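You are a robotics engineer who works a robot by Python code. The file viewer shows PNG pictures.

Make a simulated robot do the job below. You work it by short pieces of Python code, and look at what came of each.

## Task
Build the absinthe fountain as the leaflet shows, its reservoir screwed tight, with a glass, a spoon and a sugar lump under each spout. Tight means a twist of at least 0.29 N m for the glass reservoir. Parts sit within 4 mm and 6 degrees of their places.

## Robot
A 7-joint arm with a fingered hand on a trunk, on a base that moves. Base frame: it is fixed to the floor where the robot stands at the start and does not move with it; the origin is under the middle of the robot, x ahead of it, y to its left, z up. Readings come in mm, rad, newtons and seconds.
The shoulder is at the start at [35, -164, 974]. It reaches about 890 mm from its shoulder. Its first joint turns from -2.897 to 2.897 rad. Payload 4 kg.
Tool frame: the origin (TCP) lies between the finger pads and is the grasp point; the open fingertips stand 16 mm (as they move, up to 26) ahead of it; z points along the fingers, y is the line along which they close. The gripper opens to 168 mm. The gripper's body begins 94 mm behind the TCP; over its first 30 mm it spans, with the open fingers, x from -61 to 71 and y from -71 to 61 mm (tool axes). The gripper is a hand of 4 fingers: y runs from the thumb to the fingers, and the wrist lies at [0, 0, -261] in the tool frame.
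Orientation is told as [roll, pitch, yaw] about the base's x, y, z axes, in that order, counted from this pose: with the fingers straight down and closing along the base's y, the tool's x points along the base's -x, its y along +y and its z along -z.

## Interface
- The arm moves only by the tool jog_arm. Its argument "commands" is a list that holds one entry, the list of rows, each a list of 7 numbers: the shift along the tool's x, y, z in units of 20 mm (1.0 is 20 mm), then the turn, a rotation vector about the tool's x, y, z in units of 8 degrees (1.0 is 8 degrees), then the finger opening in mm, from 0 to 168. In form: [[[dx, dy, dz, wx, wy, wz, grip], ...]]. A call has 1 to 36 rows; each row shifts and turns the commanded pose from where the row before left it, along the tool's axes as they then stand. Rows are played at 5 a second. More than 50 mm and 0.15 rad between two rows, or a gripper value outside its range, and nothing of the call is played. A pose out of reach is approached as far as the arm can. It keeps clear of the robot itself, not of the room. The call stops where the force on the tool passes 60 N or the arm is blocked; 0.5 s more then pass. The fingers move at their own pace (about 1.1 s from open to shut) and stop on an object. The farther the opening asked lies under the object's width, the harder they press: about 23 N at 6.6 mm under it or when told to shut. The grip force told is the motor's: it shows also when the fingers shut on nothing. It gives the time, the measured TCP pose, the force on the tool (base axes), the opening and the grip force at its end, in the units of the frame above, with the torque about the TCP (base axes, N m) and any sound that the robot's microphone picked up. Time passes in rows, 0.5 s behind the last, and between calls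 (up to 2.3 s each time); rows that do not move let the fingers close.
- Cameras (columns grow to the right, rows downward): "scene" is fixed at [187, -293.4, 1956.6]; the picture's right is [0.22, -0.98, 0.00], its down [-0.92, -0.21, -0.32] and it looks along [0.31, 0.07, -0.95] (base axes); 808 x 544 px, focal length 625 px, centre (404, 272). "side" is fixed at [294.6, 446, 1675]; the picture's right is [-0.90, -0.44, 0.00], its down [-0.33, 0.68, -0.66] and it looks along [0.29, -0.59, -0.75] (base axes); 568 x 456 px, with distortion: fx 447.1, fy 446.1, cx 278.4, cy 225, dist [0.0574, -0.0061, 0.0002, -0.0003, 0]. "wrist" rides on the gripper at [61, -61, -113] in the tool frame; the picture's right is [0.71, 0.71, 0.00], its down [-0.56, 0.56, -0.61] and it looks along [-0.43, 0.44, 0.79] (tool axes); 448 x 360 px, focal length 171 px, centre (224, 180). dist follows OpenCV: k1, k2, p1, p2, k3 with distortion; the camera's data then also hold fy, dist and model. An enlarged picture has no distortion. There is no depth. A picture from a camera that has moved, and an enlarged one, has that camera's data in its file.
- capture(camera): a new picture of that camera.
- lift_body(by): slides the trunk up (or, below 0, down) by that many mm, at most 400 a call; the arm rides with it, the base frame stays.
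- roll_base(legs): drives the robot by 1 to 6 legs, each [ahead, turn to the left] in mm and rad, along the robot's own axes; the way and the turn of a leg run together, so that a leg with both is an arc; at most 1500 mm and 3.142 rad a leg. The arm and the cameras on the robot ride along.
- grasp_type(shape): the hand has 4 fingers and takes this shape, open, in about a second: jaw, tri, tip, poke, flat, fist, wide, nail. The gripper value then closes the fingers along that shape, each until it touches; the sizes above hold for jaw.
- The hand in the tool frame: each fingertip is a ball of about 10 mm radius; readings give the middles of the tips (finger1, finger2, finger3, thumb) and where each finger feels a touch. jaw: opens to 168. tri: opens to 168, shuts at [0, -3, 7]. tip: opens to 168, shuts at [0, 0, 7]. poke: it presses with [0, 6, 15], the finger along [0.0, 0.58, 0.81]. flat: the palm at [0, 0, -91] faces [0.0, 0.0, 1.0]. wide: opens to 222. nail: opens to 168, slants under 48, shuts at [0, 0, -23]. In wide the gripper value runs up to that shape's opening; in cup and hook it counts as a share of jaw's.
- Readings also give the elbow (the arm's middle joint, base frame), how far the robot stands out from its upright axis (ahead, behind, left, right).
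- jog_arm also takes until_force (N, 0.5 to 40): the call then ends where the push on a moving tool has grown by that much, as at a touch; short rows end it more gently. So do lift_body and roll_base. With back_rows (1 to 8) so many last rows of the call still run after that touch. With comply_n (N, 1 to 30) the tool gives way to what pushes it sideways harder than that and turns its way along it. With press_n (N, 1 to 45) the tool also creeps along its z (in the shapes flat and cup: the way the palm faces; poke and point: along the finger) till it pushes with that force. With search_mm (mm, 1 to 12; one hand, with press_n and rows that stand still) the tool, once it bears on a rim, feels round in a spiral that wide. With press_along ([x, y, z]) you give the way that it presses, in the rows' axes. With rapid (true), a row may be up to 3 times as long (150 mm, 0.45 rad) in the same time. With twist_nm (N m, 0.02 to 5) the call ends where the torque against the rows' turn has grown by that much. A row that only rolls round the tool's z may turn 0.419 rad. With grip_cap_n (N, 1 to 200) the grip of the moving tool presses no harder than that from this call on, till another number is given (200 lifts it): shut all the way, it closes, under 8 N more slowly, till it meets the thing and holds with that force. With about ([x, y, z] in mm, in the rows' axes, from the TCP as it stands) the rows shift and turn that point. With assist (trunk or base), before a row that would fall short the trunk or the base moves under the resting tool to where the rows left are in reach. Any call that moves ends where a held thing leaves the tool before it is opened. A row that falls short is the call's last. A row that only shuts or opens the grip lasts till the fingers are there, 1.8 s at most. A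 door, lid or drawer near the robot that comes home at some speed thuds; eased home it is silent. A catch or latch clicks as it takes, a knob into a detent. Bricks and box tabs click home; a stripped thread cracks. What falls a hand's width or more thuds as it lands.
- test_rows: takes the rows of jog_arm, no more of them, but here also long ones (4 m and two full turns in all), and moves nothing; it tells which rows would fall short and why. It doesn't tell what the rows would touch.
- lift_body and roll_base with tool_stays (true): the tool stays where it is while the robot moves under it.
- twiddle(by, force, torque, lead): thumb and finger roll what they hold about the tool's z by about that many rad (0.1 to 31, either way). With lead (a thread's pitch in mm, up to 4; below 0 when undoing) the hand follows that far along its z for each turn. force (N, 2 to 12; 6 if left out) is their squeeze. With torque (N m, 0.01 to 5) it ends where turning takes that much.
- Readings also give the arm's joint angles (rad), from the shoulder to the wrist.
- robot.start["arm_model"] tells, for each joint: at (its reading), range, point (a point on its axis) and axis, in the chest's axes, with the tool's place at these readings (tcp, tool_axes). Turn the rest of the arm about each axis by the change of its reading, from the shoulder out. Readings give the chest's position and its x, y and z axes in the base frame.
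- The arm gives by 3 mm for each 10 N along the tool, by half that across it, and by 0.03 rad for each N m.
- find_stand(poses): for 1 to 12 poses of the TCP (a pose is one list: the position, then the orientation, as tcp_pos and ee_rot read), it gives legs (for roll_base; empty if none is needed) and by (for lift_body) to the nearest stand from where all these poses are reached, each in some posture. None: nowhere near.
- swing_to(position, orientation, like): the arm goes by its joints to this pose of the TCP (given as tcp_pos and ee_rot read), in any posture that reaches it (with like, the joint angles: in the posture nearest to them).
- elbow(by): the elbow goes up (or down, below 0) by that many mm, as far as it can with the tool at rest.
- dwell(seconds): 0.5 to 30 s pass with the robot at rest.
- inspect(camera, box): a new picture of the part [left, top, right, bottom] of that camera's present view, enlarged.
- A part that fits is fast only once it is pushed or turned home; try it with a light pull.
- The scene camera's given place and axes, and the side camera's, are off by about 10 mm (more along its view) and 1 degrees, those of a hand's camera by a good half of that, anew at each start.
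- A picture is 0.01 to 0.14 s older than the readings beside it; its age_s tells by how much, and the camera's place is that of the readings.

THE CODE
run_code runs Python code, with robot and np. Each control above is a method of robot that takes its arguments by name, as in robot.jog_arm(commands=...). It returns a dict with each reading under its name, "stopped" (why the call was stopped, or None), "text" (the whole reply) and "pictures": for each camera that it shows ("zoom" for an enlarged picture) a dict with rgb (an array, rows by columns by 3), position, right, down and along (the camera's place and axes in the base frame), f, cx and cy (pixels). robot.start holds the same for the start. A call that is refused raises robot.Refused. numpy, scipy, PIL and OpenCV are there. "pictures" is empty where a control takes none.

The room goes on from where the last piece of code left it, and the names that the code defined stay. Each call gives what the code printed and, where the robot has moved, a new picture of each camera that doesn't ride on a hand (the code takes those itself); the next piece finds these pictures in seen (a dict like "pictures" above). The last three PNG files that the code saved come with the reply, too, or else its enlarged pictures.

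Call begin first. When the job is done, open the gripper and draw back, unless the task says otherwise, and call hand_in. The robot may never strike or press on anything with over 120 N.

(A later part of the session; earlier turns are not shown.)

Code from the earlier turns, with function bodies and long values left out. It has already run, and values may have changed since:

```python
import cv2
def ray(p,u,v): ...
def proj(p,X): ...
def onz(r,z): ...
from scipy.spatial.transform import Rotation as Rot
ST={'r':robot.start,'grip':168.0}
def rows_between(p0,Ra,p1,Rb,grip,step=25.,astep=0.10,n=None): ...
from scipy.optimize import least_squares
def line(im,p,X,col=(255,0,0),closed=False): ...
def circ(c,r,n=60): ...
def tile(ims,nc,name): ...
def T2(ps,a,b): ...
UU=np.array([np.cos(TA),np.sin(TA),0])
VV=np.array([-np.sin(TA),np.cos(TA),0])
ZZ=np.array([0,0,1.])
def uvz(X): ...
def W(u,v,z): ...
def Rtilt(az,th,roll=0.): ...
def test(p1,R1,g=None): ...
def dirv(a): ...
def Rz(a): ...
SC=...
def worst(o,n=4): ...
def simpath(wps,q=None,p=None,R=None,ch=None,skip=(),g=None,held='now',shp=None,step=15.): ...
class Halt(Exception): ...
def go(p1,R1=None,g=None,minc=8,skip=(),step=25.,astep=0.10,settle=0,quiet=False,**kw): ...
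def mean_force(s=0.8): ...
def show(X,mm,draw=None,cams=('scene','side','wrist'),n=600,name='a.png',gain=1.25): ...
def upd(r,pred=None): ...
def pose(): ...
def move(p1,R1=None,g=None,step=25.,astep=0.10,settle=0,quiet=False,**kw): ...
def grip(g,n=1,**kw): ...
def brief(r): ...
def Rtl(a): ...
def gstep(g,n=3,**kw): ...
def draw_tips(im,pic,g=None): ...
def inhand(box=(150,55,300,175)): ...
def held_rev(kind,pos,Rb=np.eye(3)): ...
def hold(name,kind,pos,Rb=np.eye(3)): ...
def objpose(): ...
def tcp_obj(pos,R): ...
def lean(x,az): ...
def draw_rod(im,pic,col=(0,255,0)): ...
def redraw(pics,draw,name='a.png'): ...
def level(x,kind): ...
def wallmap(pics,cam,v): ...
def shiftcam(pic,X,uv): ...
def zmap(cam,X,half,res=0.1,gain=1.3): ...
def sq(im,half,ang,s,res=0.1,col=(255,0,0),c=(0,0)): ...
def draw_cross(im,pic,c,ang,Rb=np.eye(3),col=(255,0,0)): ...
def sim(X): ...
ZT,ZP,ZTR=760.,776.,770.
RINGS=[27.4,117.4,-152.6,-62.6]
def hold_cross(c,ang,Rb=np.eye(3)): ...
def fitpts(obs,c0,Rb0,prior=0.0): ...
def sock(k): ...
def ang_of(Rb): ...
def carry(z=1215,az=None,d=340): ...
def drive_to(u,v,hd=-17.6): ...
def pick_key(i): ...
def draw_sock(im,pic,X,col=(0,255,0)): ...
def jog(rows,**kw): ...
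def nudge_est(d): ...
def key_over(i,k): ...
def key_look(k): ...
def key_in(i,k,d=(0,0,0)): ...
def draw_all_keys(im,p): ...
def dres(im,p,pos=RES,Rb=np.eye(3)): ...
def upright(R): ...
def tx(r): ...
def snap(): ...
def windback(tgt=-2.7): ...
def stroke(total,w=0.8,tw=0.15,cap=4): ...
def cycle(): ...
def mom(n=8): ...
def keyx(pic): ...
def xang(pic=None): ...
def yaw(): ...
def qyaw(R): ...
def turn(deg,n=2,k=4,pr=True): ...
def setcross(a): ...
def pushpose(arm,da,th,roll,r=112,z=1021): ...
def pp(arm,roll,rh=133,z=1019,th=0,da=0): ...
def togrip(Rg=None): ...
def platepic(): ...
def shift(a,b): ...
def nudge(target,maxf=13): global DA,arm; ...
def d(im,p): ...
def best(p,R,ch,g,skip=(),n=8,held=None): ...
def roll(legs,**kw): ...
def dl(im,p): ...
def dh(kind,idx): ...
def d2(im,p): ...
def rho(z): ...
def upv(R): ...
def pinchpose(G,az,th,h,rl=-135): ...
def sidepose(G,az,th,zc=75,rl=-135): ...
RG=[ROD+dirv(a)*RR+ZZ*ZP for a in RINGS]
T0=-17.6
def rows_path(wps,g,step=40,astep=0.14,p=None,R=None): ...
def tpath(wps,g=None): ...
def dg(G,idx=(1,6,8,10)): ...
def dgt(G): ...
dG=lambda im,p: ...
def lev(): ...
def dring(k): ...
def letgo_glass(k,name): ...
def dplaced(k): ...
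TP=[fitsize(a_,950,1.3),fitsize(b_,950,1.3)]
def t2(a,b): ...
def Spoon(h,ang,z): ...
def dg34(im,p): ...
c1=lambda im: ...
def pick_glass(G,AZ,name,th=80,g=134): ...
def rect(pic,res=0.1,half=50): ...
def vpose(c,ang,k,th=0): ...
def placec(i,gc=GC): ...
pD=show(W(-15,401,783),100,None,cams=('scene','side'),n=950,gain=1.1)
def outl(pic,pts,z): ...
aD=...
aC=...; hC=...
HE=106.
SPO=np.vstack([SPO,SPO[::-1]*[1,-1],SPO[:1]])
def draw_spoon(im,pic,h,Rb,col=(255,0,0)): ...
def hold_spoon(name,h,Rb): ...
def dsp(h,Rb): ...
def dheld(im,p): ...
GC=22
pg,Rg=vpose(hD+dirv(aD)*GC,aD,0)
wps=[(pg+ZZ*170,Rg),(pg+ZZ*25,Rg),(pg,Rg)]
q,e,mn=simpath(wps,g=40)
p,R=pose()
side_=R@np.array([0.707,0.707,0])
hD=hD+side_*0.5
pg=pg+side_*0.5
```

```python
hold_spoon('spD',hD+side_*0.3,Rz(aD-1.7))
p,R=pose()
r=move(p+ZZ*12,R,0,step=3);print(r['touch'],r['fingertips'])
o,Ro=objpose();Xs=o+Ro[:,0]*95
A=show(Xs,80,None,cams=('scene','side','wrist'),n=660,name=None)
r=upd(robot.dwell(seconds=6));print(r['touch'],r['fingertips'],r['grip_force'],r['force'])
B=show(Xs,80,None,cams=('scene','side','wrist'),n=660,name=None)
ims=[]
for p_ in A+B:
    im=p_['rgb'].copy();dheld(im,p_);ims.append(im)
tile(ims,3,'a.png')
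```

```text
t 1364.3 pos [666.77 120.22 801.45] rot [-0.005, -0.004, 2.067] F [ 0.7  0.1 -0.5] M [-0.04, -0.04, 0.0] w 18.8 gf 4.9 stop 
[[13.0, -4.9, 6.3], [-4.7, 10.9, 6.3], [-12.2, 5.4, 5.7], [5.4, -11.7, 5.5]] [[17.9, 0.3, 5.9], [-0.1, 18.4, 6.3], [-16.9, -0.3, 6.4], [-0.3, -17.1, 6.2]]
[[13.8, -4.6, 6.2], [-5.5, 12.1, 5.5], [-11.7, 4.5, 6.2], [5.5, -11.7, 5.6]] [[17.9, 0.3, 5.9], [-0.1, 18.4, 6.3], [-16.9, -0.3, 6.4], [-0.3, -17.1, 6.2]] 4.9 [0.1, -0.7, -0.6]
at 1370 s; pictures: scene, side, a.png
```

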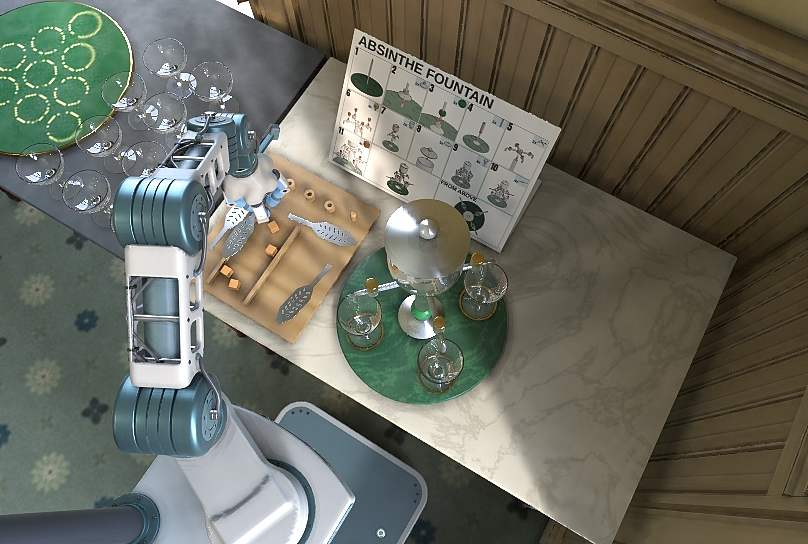

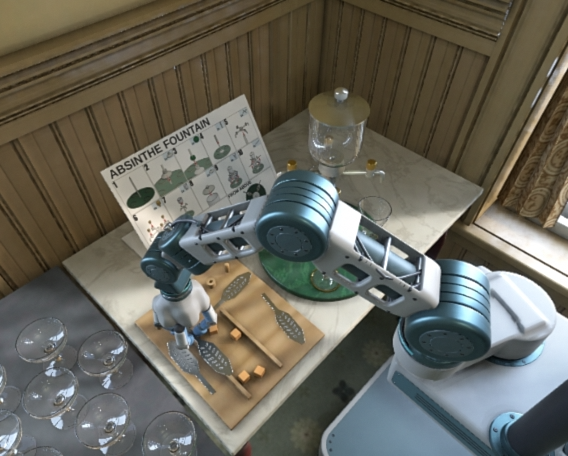

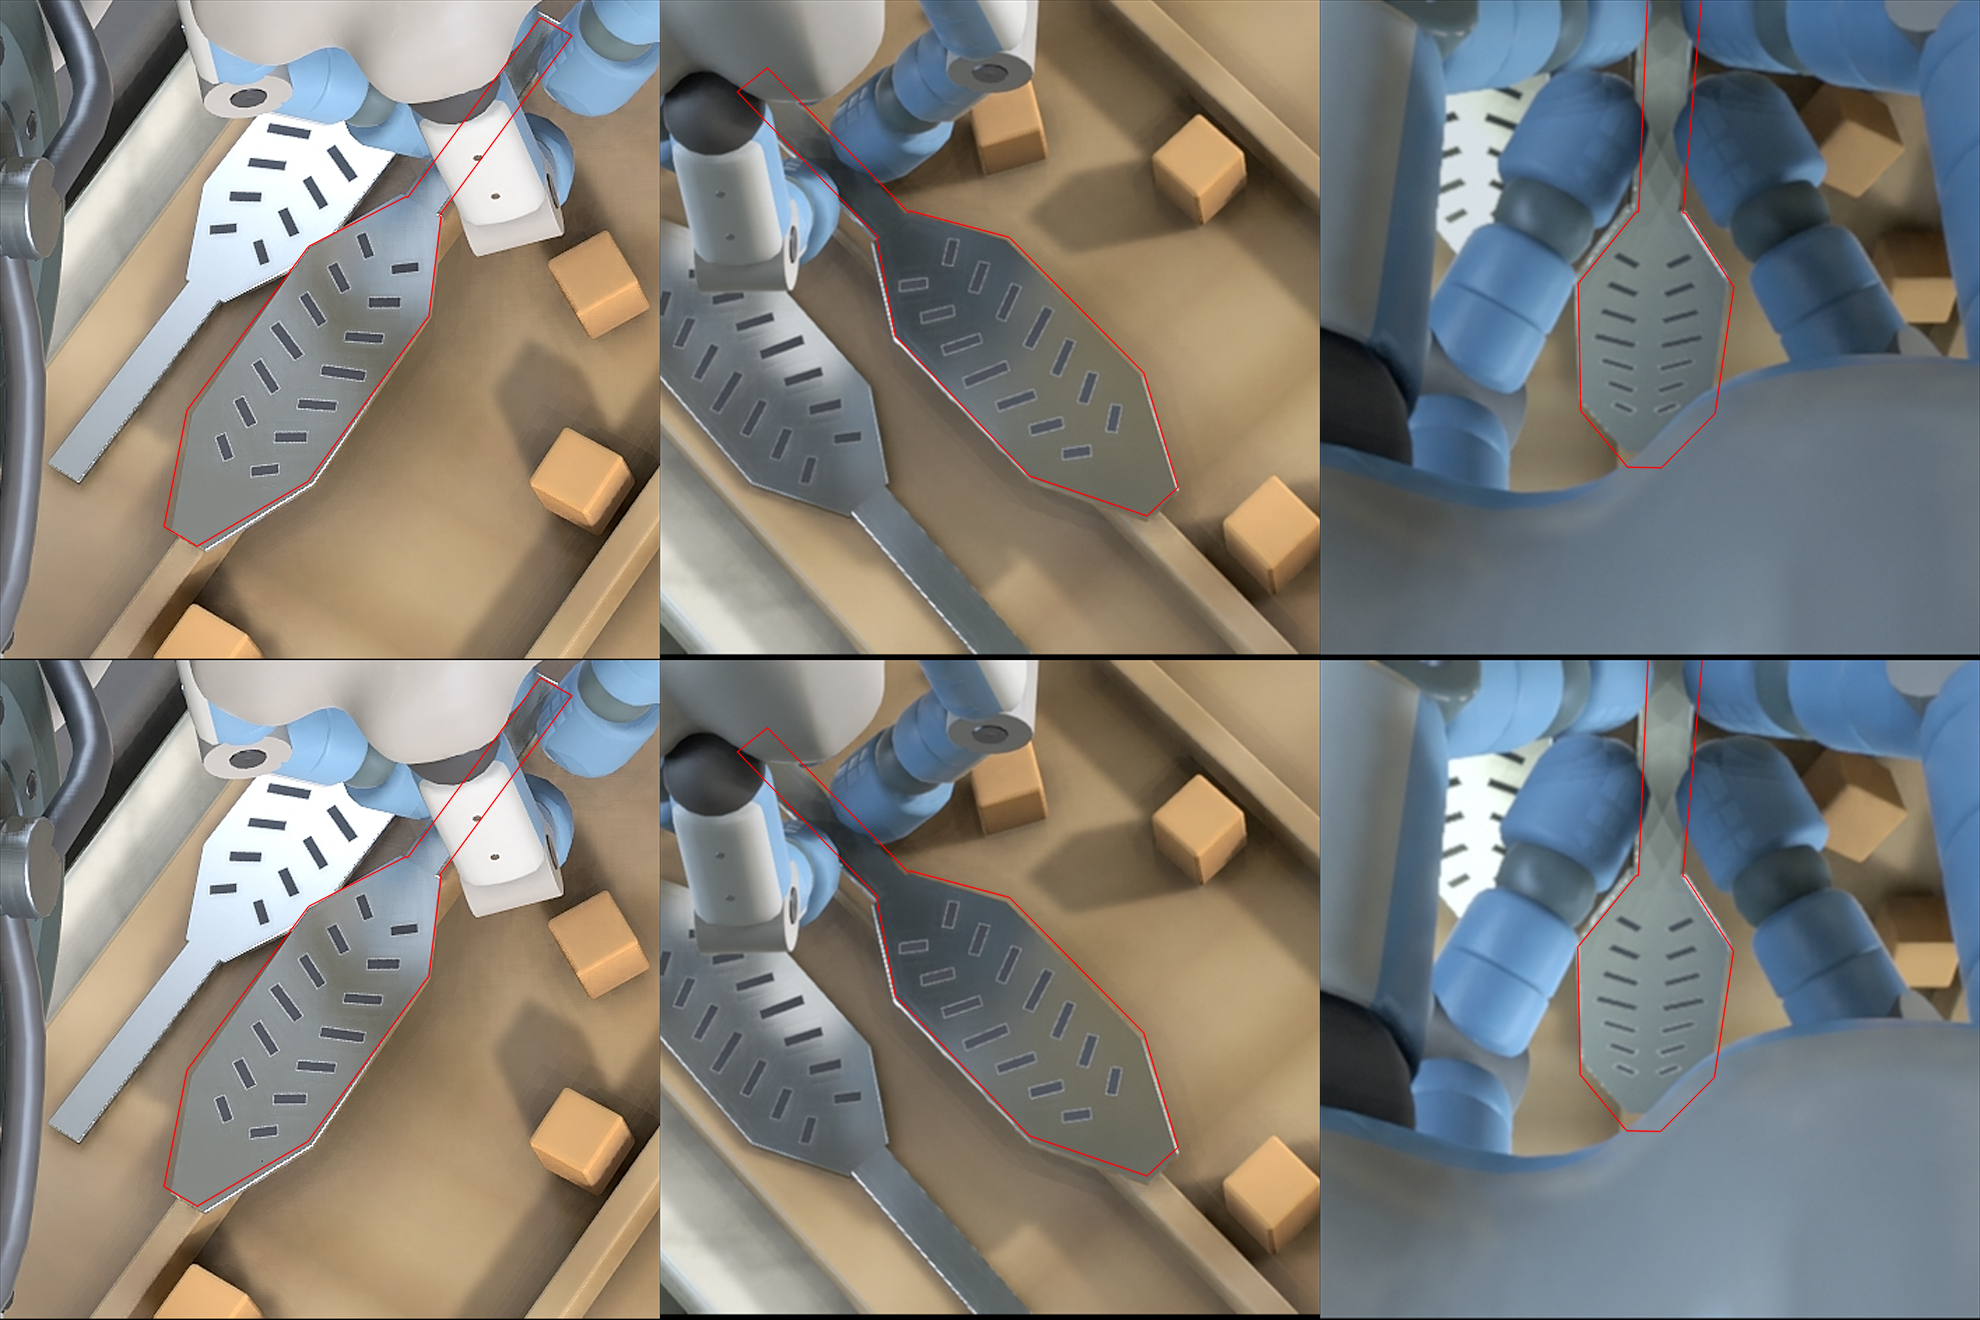

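```python
sl=[(444,480),(473,514),(502,547),(530,581),(566,610),(602,640),(637,669),(488,441),(521,469),(557,497),(591,527),(621,560),(650,595),(679,629)]
h0=np.r_[onz(ray(pD[1],247.5,248),784)];P=np.array([onz(ray(pD[1],*uv),784) for uv in sl]);S_=(P-h0)@Rz(aD)
xs=(S_[:7,0]+S_[7:,0])/2;ys=(S_[7:,1]-S_[:7,1])/2;print(xs,ys,(S_[7:,1]+S_[:7,1])/2)
SLOT=np.array([(x_,s*y_,0.9) for s in(-1,1) for x_,y_ in zip(xs,ys)])
def blobs(pic,X):
    s=pic['f']/((X-pic['position'])@pic['along'])
    g=cv2.GaussianBlur(pic['rgb'].astype(np.float32).mean(2),(0,0),max(0.6,0.25*s))
    k=int(4.2*s)|1;cl=cv2.morphologyEx(g,cv2.MORPH_CLOSE,cv2.getStructuringElement(cv2.MORPH_ELLIPSE,(k,k)))
    bh=(cl-g)/(cl+5);out=[]
    for thr in (0.07,0.12,0.2,0.32):
        n,lab,st,ce=cv2.connectedComponentsWithStats((bh>thr).astype(np.uint8))
        for i in range(1,n):
            a=st[i,4]/s/s
            if 2.5<a<32 and max(st[i,2],st[i,3])<13.5*s: out.append(ce[i])
    return np.array(out).reshape(-1,2),s
def fit_spoon(pics,h,Rb,srch=7,prior=(0.03,0.03,0.03,8,3,3),extra=(),flat=None):
    h=np.array(h,float);X=h+SLOT@Rb.T;obs=[]
    for pic in pics:
        B,s=blobs(pic,X.mean(0))
        if len(B)<3: continue
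        uv=proj(pic,X);bst=(-1,None)
        for dv in (B[:,None]-uv[None]).reshape(-1,2):
            if np.linalg.norm(dv)>srch*s: continue
            dd=np.linalg.norm(uv[:,None]+dv-B[None],axis=2).min(1)/s;sc_=np.clip(1-dd/1.6,0,1).sum()-0.03*np.linalg.norm(dv)/s
            if sc_>bst[0]: bst=(sc_,dv)
        if bst[0]<3: continue
        D=np.linalg.norm(uv[:,None]+bst[1]-B[None],axis=2)/s
        for i in range(14):
            m=D[i]<1.5
            if m.any(): obs.append((pic,SLOT[i],np.median(B[m],axis=0),s))
    obs+=[(pic,np.array(P_,float),np.array(uv,float),pic['f']/((h-pic['position'])@pic['along'])) for pic,P_,uv in extra]
    piv=np.array([GC,0,0.])
    def un(x):
        R2=Rb@Rot.from_rotvec(x[3:]).as_matrix();return h+Rb@piv+x[:3]-R2@piv,R2
    def f(x):
        h2,R2=un(x);return np.r_[np.concatenate([(proj(pic,h2+R2@P_)[0]-uv)/s for pic,P_,uv,s in obs]),x*np.array(prior)]
    s_=least_squares(f,np.zeros(6),x_scale=[1,1,1,.02,.02,.02],loss='soft_l1',f_scale=0.4)
    h2,R2=un(s_.x);res=s_.fun[:-6].reshape(-1,2)
    print('slots',[sum(o[0] is p_ for o in obs) for p_ in pics],'rms %.2f'%np.sqrt((res**2).mean()),'shift',s_.x[:3].round(2),'roll,pitch(+down),yaw',np.degrees(s_.x[3:]).round(2))
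    return h2,R2
o,Ro=objpose()
for PP in (A,B): h2,R2=fit_spoon(PP,o,Ro,prior=(0.5,0.5,0.8,8,3,3))
hold_spoon('spD',h2,R2)
def spoon_target(i,dz=0): return RG[i]+dirv(RINGS[i])*HE+ZZ*(130.9+dz),Rz(RINGS[i]+180)
def tool_for(h,Rb):
    R=Rb@ST['obj'][1].T;return np.array(h)-R@ST['obj'][0],R
hT,RT=spoon_target(0)
p,R=pose()
wps=[(p+ZZ*60,R),tool_for(hT+VV*130+ZZ*40-UU*30,Rz(-20)@RT),tool_for(hT+VV*30+ZZ*28,RT),tool_for(hT+ZZ*18,RT)]
q,e,mn=simpath(wps);print(q.round(2),e,worst(mn,6),tpath(wps))
```

```text
[ 72.22  82.23  92.3  102.3  112.34 122.45 132.23] [6.06 6.76 7.59 8.28 7.52 6.63 5.82] [0.25 0.16 0.36 0.12 0.31 0.21 0.18]
slots [14, 14, 14] rms 0.28 shift [0.75 1.14 1.15] roll,pitch(+down),yaw [-0.28  2.09  0.57]
slots [14, 14, 14] rms 0.16 shift [0.45 1.17 1.  ] roll,pitch(+down),yaw [0.11 2.37 0.5 ]
[-0.76  0.73  0.65  1.42  0.05  1.11  1.52] 0.0009841522118466815 [(17.9, 'gF', 'held'), (17.9, 'rail1', 'tip2'), (22.4, 'cu0', 'tip1'), (22.8, 'cu2', 'held'), (28.4, 'spC', 'tip2'), (28.6, 'tray', 'tip0')] ('every row is in reach', 5)
at 1370 s; pictures: scene, side
```

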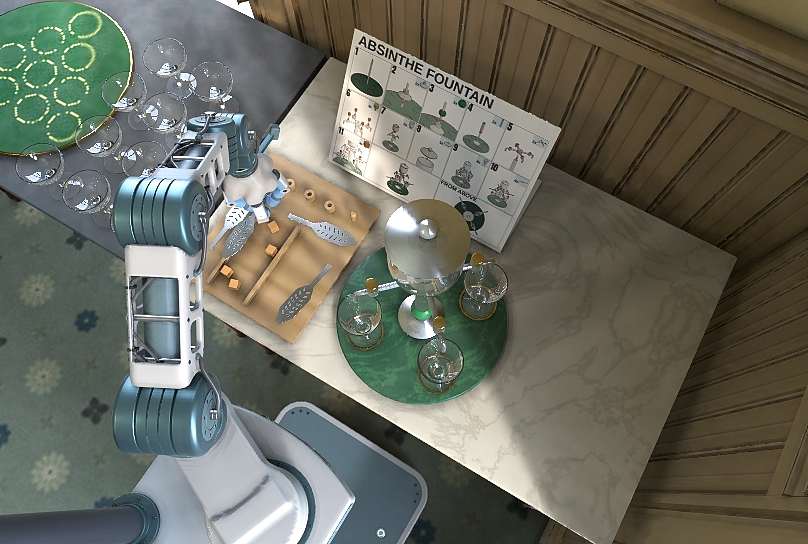

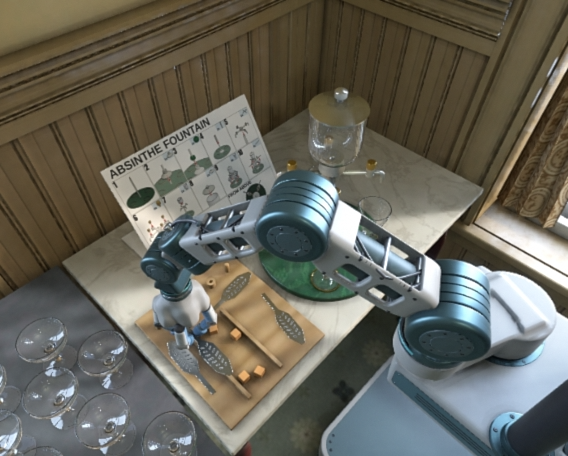

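```python
HE=104.5
hT,RT=spoon_target(0)
wps=[(p+ZZ*60,R),tool_for(hT+VV*130+ZZ*40-UU*30,Rz(-20)@RT),tool_for(hT+VV*30+ZZ*28,RT),tool_for(hT+ZZ*16,RT)]
for w,Rw in wps: go(w,Rw,0,minc=10,step=25,astep=0.1)
def refit(cams=('scene','side','wrist'),i=None,name='a.png',prior=(0.4,0.4,0.8,8,3,3),mm=80):
    o,Ro=objpose();PP=show(o+Ro[:,0]*95,mm,None,cams=cams,n=660,name=None)
    h2,R2=fit_spoon(PP,o,Ro,prior=prior);hold_spoon('_',h2,R2);ims=[]
    for p_ in PP:
        im=p_['rgb'].copy();dheld(im,p_)
        if i is not None: line(im,p_,circ(RG[i]+ZZ*130,39.6),(0,255,255))
        ims.append(im)
    if name: tile(ims,len(ims),name)
    if i is not None:
        hT,RT=spoon_target(i);c=h2+R2[:,0]*HE
        print('blade centre off (along,left,up)',((c-hT-RT[:,0]*HE)@RT).round(2),'angles',np.degrees(Rot.from_matrix(RT.T@R2).as_rotvec()).round(2))
    return PP
PP=refit(i=0)
```

```text
t 1371.4 pos [666.47 120.34 860.71] rot [-0.003, -0.004, 2.067] F [-0.2  0.3 -0.2] M [-0.02, -0.01, 0.01] w 18.8 gf 5.1 stop 
    q [-1.2, 0.7, 0.78, 1.46, -0.01, 0.9, 2.82] clear [(17.9, 'rail1', 'tip2'), (22.4, 'cu0', 'tip1'), (22.8, 'cu2', 'held')]
t 1373.4 pos [692.46 -19.54 952.75] rot [0.03, -0.03, 2.504] F [ 0.8 -0.6 -0.7] M [-0.03, 0.02, -0.01] w 18.1 gf 4.7 stop 
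    q [-0.93, 0.65, 0.62, 1.38, 0.02, 1.18, 2.14] clear [(65.3, 'cu0', 'tip1'), (69.0, 'rail1', 'tip2'), (70.6, 'cu2', 'held')]
t 1374.9 pos [ 692.99 -130.75  940.36] rot [0.018, -0.033, 2.852] F [ 0.5 -0.6  0.1] M [0.03, -0.02, -0.01] w 17.4 gf 4.9 stop 
    q [-0.77, 0.68, 0.64, 1.39, 0.04, 1.15, 1.58] clear [(27.9, 'gF', 'held'), (55.2, 'cross', 'knuckle1'), (72.0, 'tube', 'held')]
t 1375.9 pos [ 684.39 -158.62  928.52] rot [0.02, -0.033, 2.85] F [-0.7  1.4  0.4] M [0.01, -0.01, -0.01] w 18.4 gf 5.2 stop 
    q [-0.74, 0.71, 0.64, 1.43, 0.04, 1.1, 1.53] clear [(15.9, 'gF', 'held'), (39.8, 'cross', 'palm'), (48.7, 'tube', 'held')]
slots [0, 14, 14] rms 0.44 shift [ 0.38 -0.07  0.45] roll,pitch(+down),yaw [-0.27  1.87  0.18]
blade centre off (along,left,up) [-0.71 -0.08 13.77] angles [-0.3   1.94  0.11]
at 1376 s; pictures: scene, side, a.png
```

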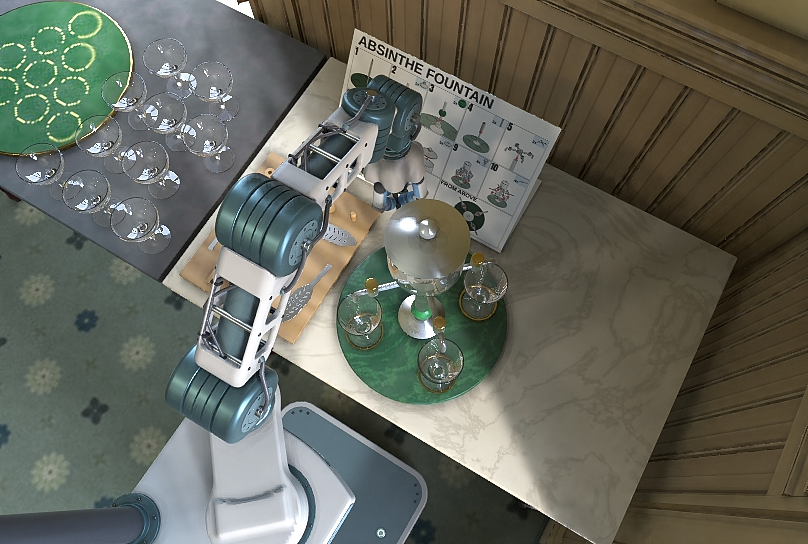

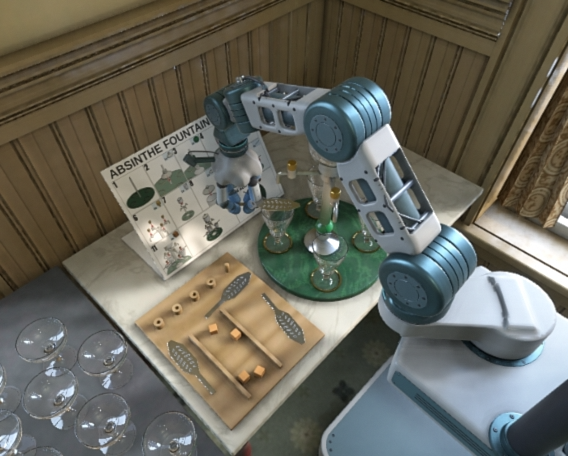

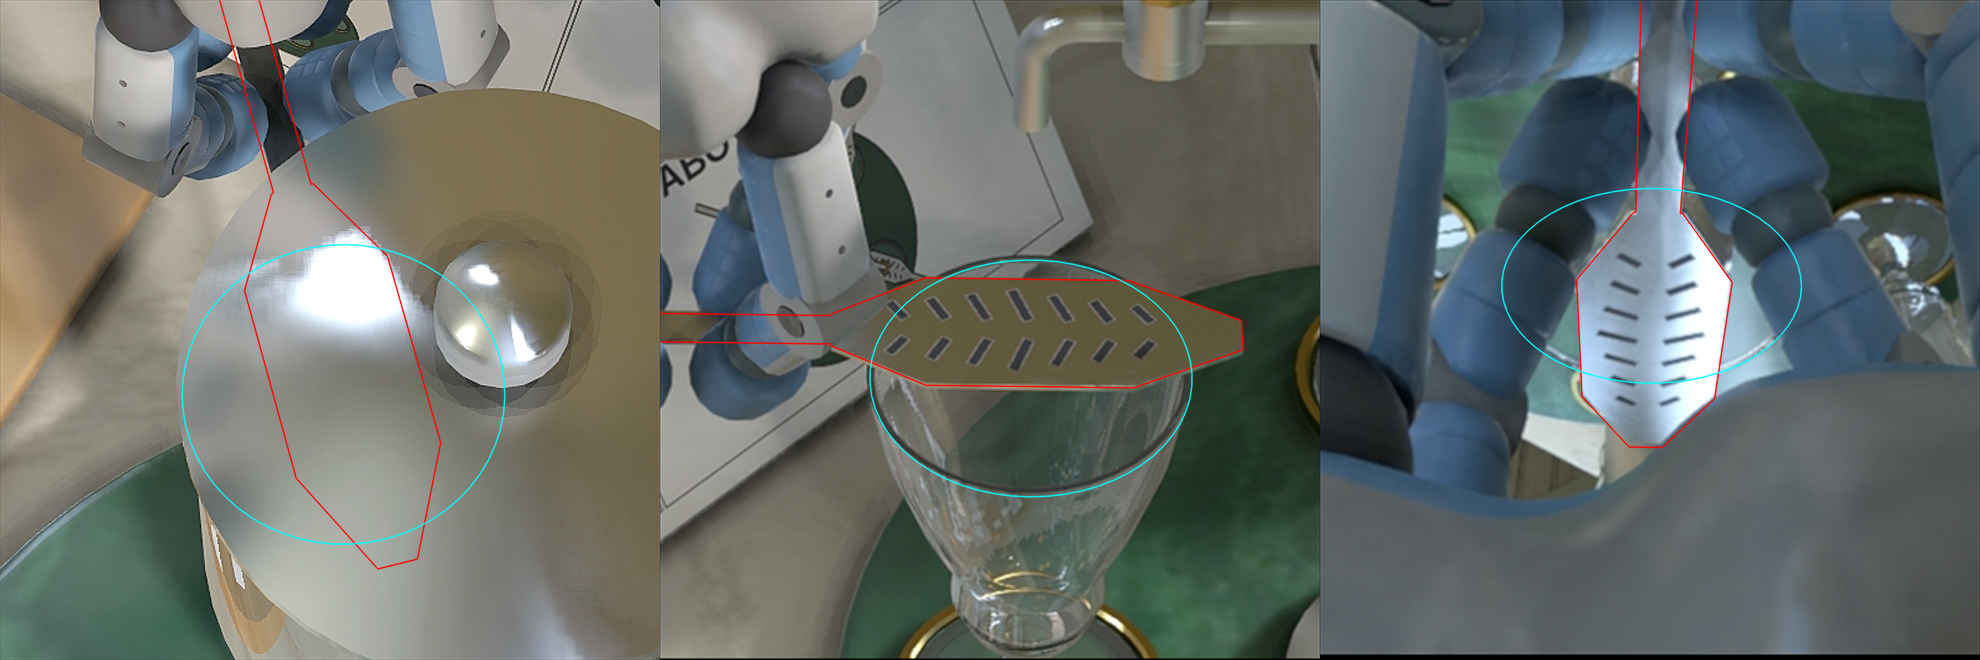

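```python
hT,RT=spoon_target(0)
move(*tool_for(hT+ZZ*3.5,RT),0,step=5,quiet=True)
PP=refit(cams=('side','wrist'),i=0,name='b.png')
move(*tool_for(hT+ZZ*0.2,RT),0,step=1.5,quiet=True)
PP=refit(cams=('side','wrist'),i=0);print(ST['r']['force'],ST['r']['touch'])
```

```text
slots [14, 14] rms 0.33 shift [0.27 0.14 0.26] roll,pitch(+down),yaw [0.35 0.24 0.07]
blade centre off (along,left,up) [-0.59  0.02  3.39] angles [0.37 0.23 0.11]
slots [14, 14] rms 0.58 shift [-0.07 -0.04  0.12] roll,pitch(+down),yaw [-0.11 -0.47 -0.08]
blade centre off (along,left,up) [ 0.18 -0.11  1.02] angles [-0.03 -0.43 -0.05]
[0.0, 0.1, -0.3] [[12.7, -5.3, 5.3], [-5.4, 12.1, 5.9], [-12.1, 5.2, 6.3], [5.1, -12.4, 5.9]]
at 1378 s; pictures: scene, side, b.png, a.png
```

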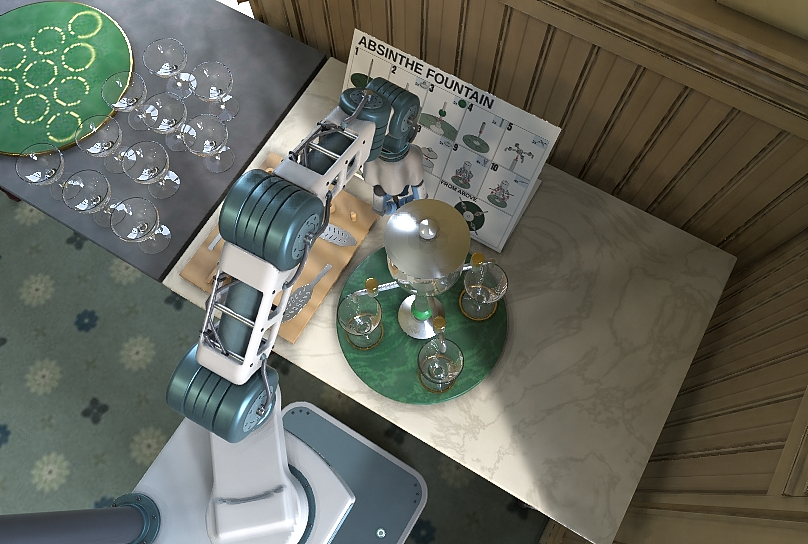

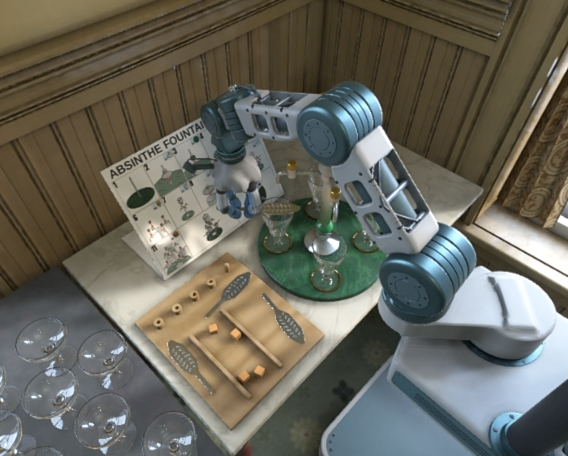

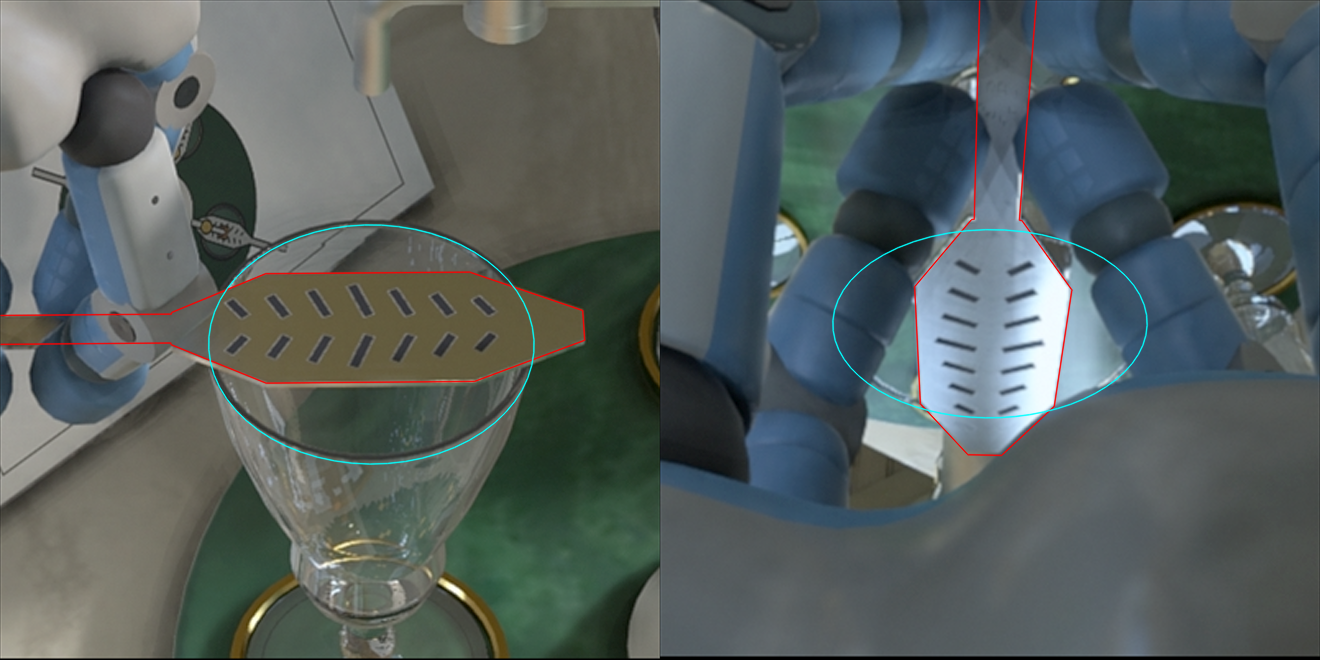

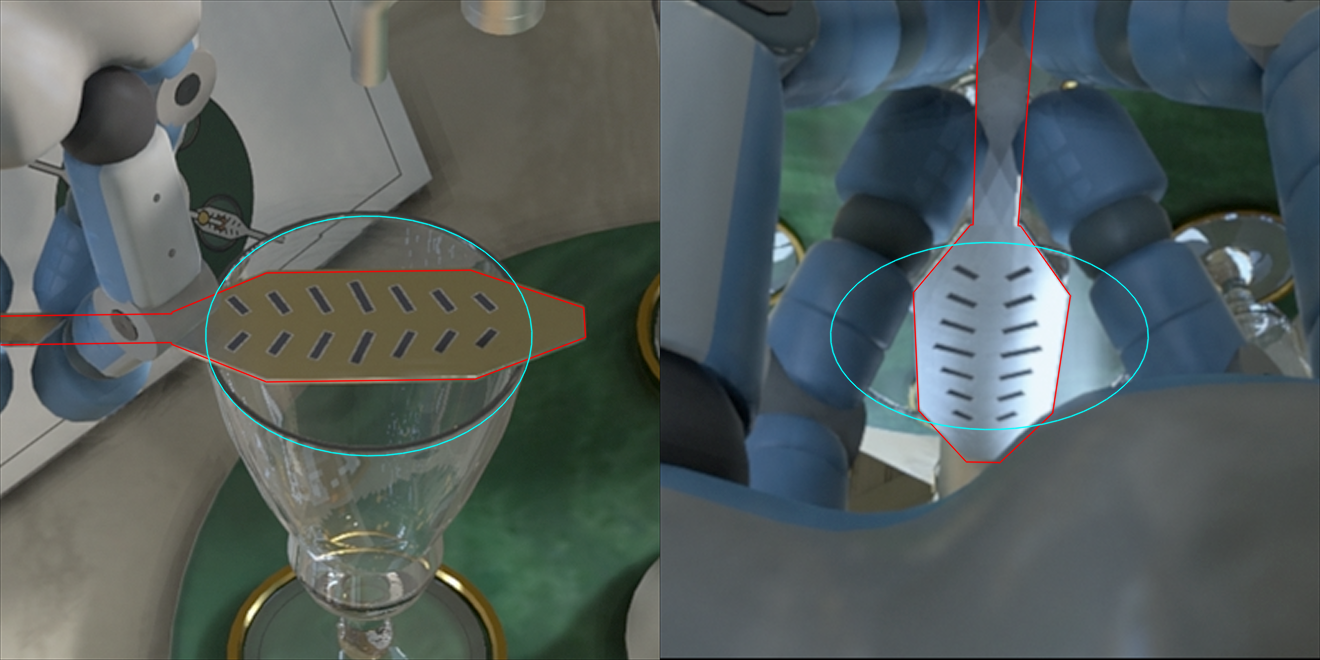

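```python
SPN={}
def release_spoon(i,cams=('scene','side','wrist')):
    o,Ro=objpose()
    grip(32,3);ST['held']=None
    p,R=pose();move(p+ZZ*26-Ro[:,0]*4,R,32,step=6,quiet=True)
    hT,RT=spoon_target(i)
    PP=show(hT+RT[:,0]*90,90,None,cams=cams,n=660,name=None)
    h2,R2=fit_spoon(PP,hT,RT,prior=(0.02,0.02,0.3,30,30,1));ims=[]
    for p_ in PP:
        im=p_['rgb'].copy();draw_spoon(im,p_,hT,RT,(0,255,0));line(im,p_,circ(RG[i]+ZZ*130,39.6),(0,255,255));ims.append(im)
    tile(ims,len(ims),'a.png');c=h2+R2[:,0]*HE
    print('blade centre off (along,left,up)',((c-hT-RT[:,0]*HE)@RT).round(2),'angles',np.degrees(Rot.from_matrix(RT.T@R2).as_rotvec()).round(2))
    SPN[i]=(h2,R2);SC['sp%d'%i]=Spoon(h2,ang_of(R2),ZP+130)
release_spoon(0,('side','wrist'))
```

```text
slots [14, 14] rms 0.23 shift [-0.13 -0.38  1.55] roll,pitch(+down),yaw [-0.11  0.18  0.26]
blade centre off (along,left,up) [0.29 0.66 1.3 ] angles [-0.11  0.18  0.26]
at 1381 s; pictures: scene, side, a.png
```

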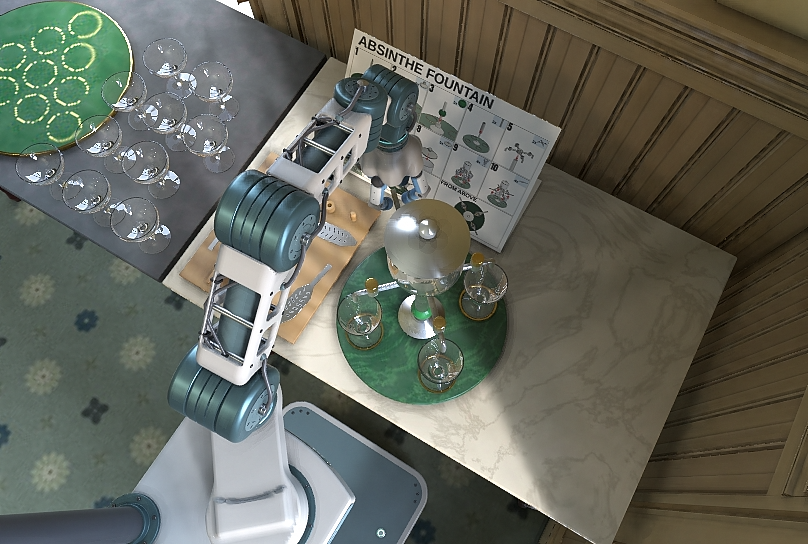

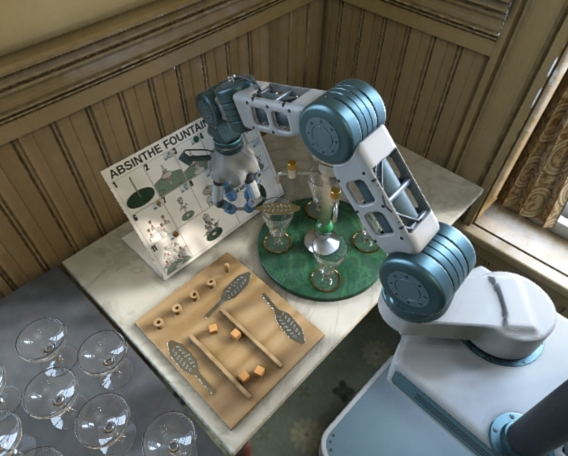

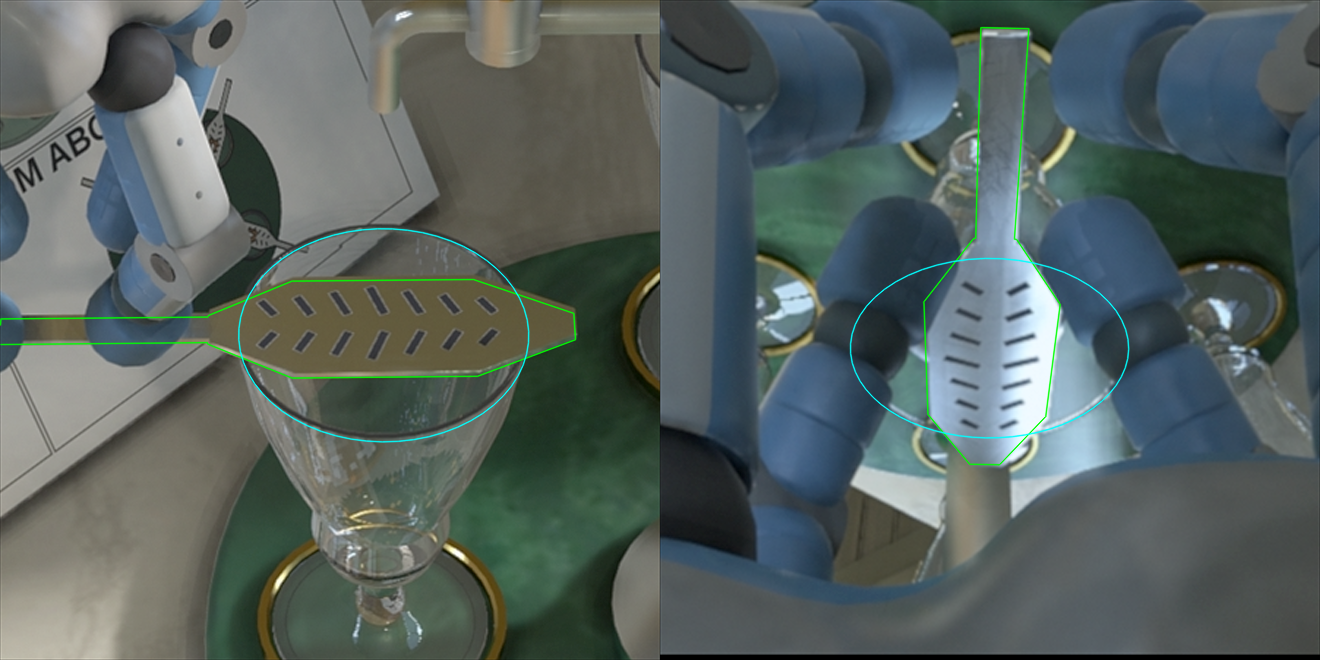

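```python
print([uvz(onz(ray(TP[0],*uv),770)).round(1) for uv in [(15,630),(532,941),(432,70),(928,338)]])
hC=np.r_[hC[:2],771.]
p,R=pose()
pc,Rc=vpose(hC+dirv(aC)*100+ZZ*12,aC,0)
Rmid=Rtilt(T0-90-10,0,45)
wps=[(p+VV*110+ZZ*30-UU*20,R),(W(20,350,950),Rmid),(pc+ZZ*110,Rc),(pc+ZZ*12,Rc)]
q,e,mn=simpath(wps,g=10);print(q.round(2),e,worst(mn,6),tpath(wps))
for w,Rw in wps: go(w,Rw,10,minc=8,astep=0.14)
PP=show(hC+dirv(aC)*85,90,dsp(hC,Rz(aC)),cams=('scene','side','wrist'),n=660)
```

```text
[array([-169.2,  467.8,  770. ]), array([-170.3,  189.6,  770. ]), array([159.1, 466.9, 770. ]), array([158.3, 189. , 770. ])]
[-0.95  0.24  0.84  1.59 -0.    0.71 -0.07] 0.0009924235816870873 [(12.3, 'spC', 'tip0'), (14.3, 'tray', 'tip0'), (15.3, 'sp0', 'tip0'), (18.7, 'rail1', 'tip2'), (24.3, 'table', 'tip0'), (33.6, 'cp0', 'knuckle1')] ('every row is in reach', 8)
t 1382.5 pos [701.96 -46.53 968.15] rot [0.053, -0.056, 2.848] F [ 0.   0.  -0.4] M [0.03, 0.01, 0.0] w 11.2 gf 0.0 stop 
    q [-0.83, 0.54, 0.64, 1.29, 0.13, 1.27, 1.7] clear [(15.3, 'sp0', 'tip0'), (43.5, 'gF', 'tip1'), (51.3, 'cross', 'knuckle1')]
t 1384.2 pos [632.19  75.96 950.31] rot [-0.003, -0.001, -2.838] F [-0.6  0.1 -0.3] M [-0.04, -0.01, 0.02] w 9.7 gf 0.1 stop 
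    q [-1.07, 0.61, 0.43, 1.69, -0.0, 1.02, 1.4] clear [(97.9, 'sp0', 'tip1'), (120.6, 'cross', 'knuckle1'), (127.6, 'gF', 'tip1')]
t 1387.2 pos [646.65 170.52 899.38] rot [0.0, -0.001, -1.118] F [-0.2 -0.2 -0.1] M [-0.02, -0.03, -0.01] w 9.7 gf 0.0 stop 
    q [-0.92, 0.21, 0.62, 1.58, -0.0, 0.94, -0.06] clear [(48.3, 'coupes', 'knuckle0'), (71.7, 'cp0', 'dist1'), (99.2, 'cp1', 'knuckle0')]
t 1388.6 pos [647.66 171.25 802.45] rot [-0.001, 0.001, -1.128] F [-0.1 -0.7  0.1] M [0.01, 0.02, -0.03] w 9.7 gf 0.2 stop 
    q [-0.95, 0.24, 0.84, 1.58, -0.0, 0.72, -0.06] clear [(12.3, 'spC', 'tip0'), (14.3, 'tray', 'tip0'), (18.7, 'rail1', 'tip2')]
at 1389 s; pictures: scene, side, a.png
```

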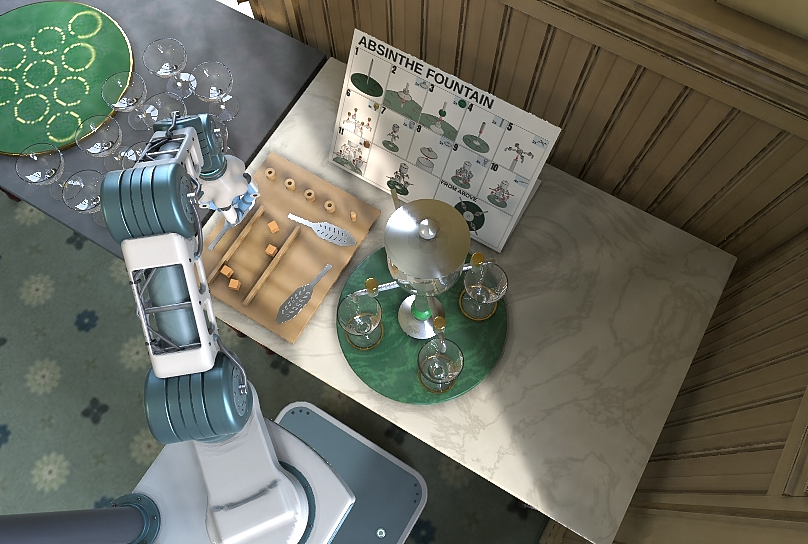

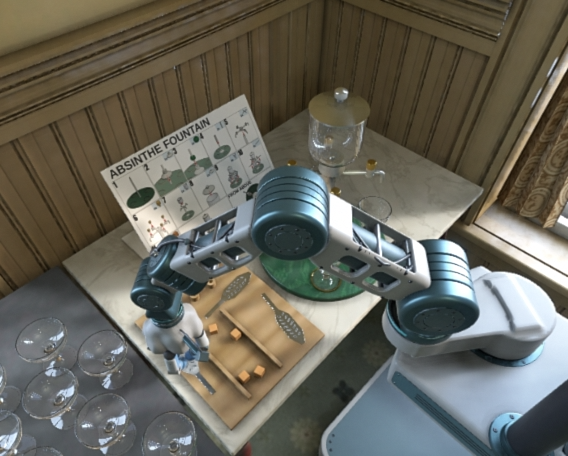

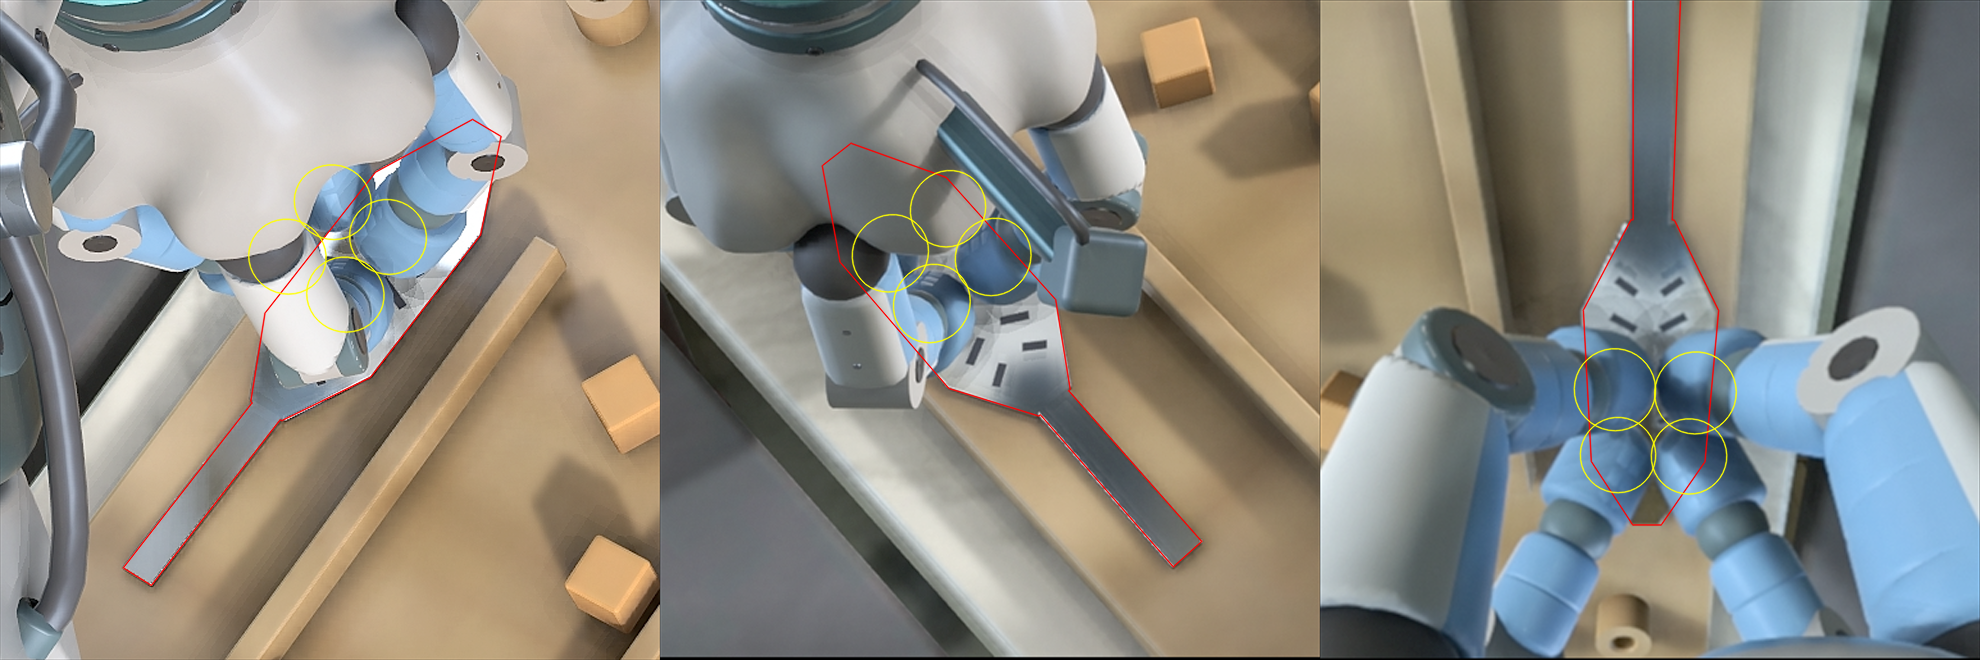

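```python
r=move(pc-ZZ*6,Rc,10,step=1.5,until_force=2)
print(r.get('touch'),'tip centre z',pose()[0][2]-6.5)
def drag(dp,dyaw=0,step=6,astep=0.06,N=3):
    p,R=pose();p1=p+np.r_[dp[:2],0];R1=Rz(dyaw)@R
    tx_=test(p1,R1)
    if not tx_.startswith('every'): raise Halt(tx_)
    rows=rows_between(p,R,p1,R1,ST['grip'],step,astep)
    r=jog(rows,press_n=N);brief(r);return r
r=drag(-UU*40)
hC1=hC-UU*40
PP=show(hC1+dirv(aC)*85,100,dsp(hC1,Rz(aC)),cams=('scene','side','wrist'),n=660)
```

```text
t 1391.2 pos [647.38 170.83 790.03] rot [-0.002, 0.001, -1.128] F [ 0.2 -0.3  1. ] M [0.03, 0.01, 0.01] w 9.8 gf 0.0 stop stopped in row 11: the force on the tool changed by as much 
[None, None, None, [-0.1, -15.3, 18.3]] tip centre z 783.5336518058505
t 1393.2 pos [609.73 183.01 790.25] rot [0.002, -0.001, -1.132] F [ 1.  -0.1  3.1] M [-0.01, 0.01, 0.02] w 8.8 gf 0.0 stop
at 1393 s; pictures: scene, side, a.png
```

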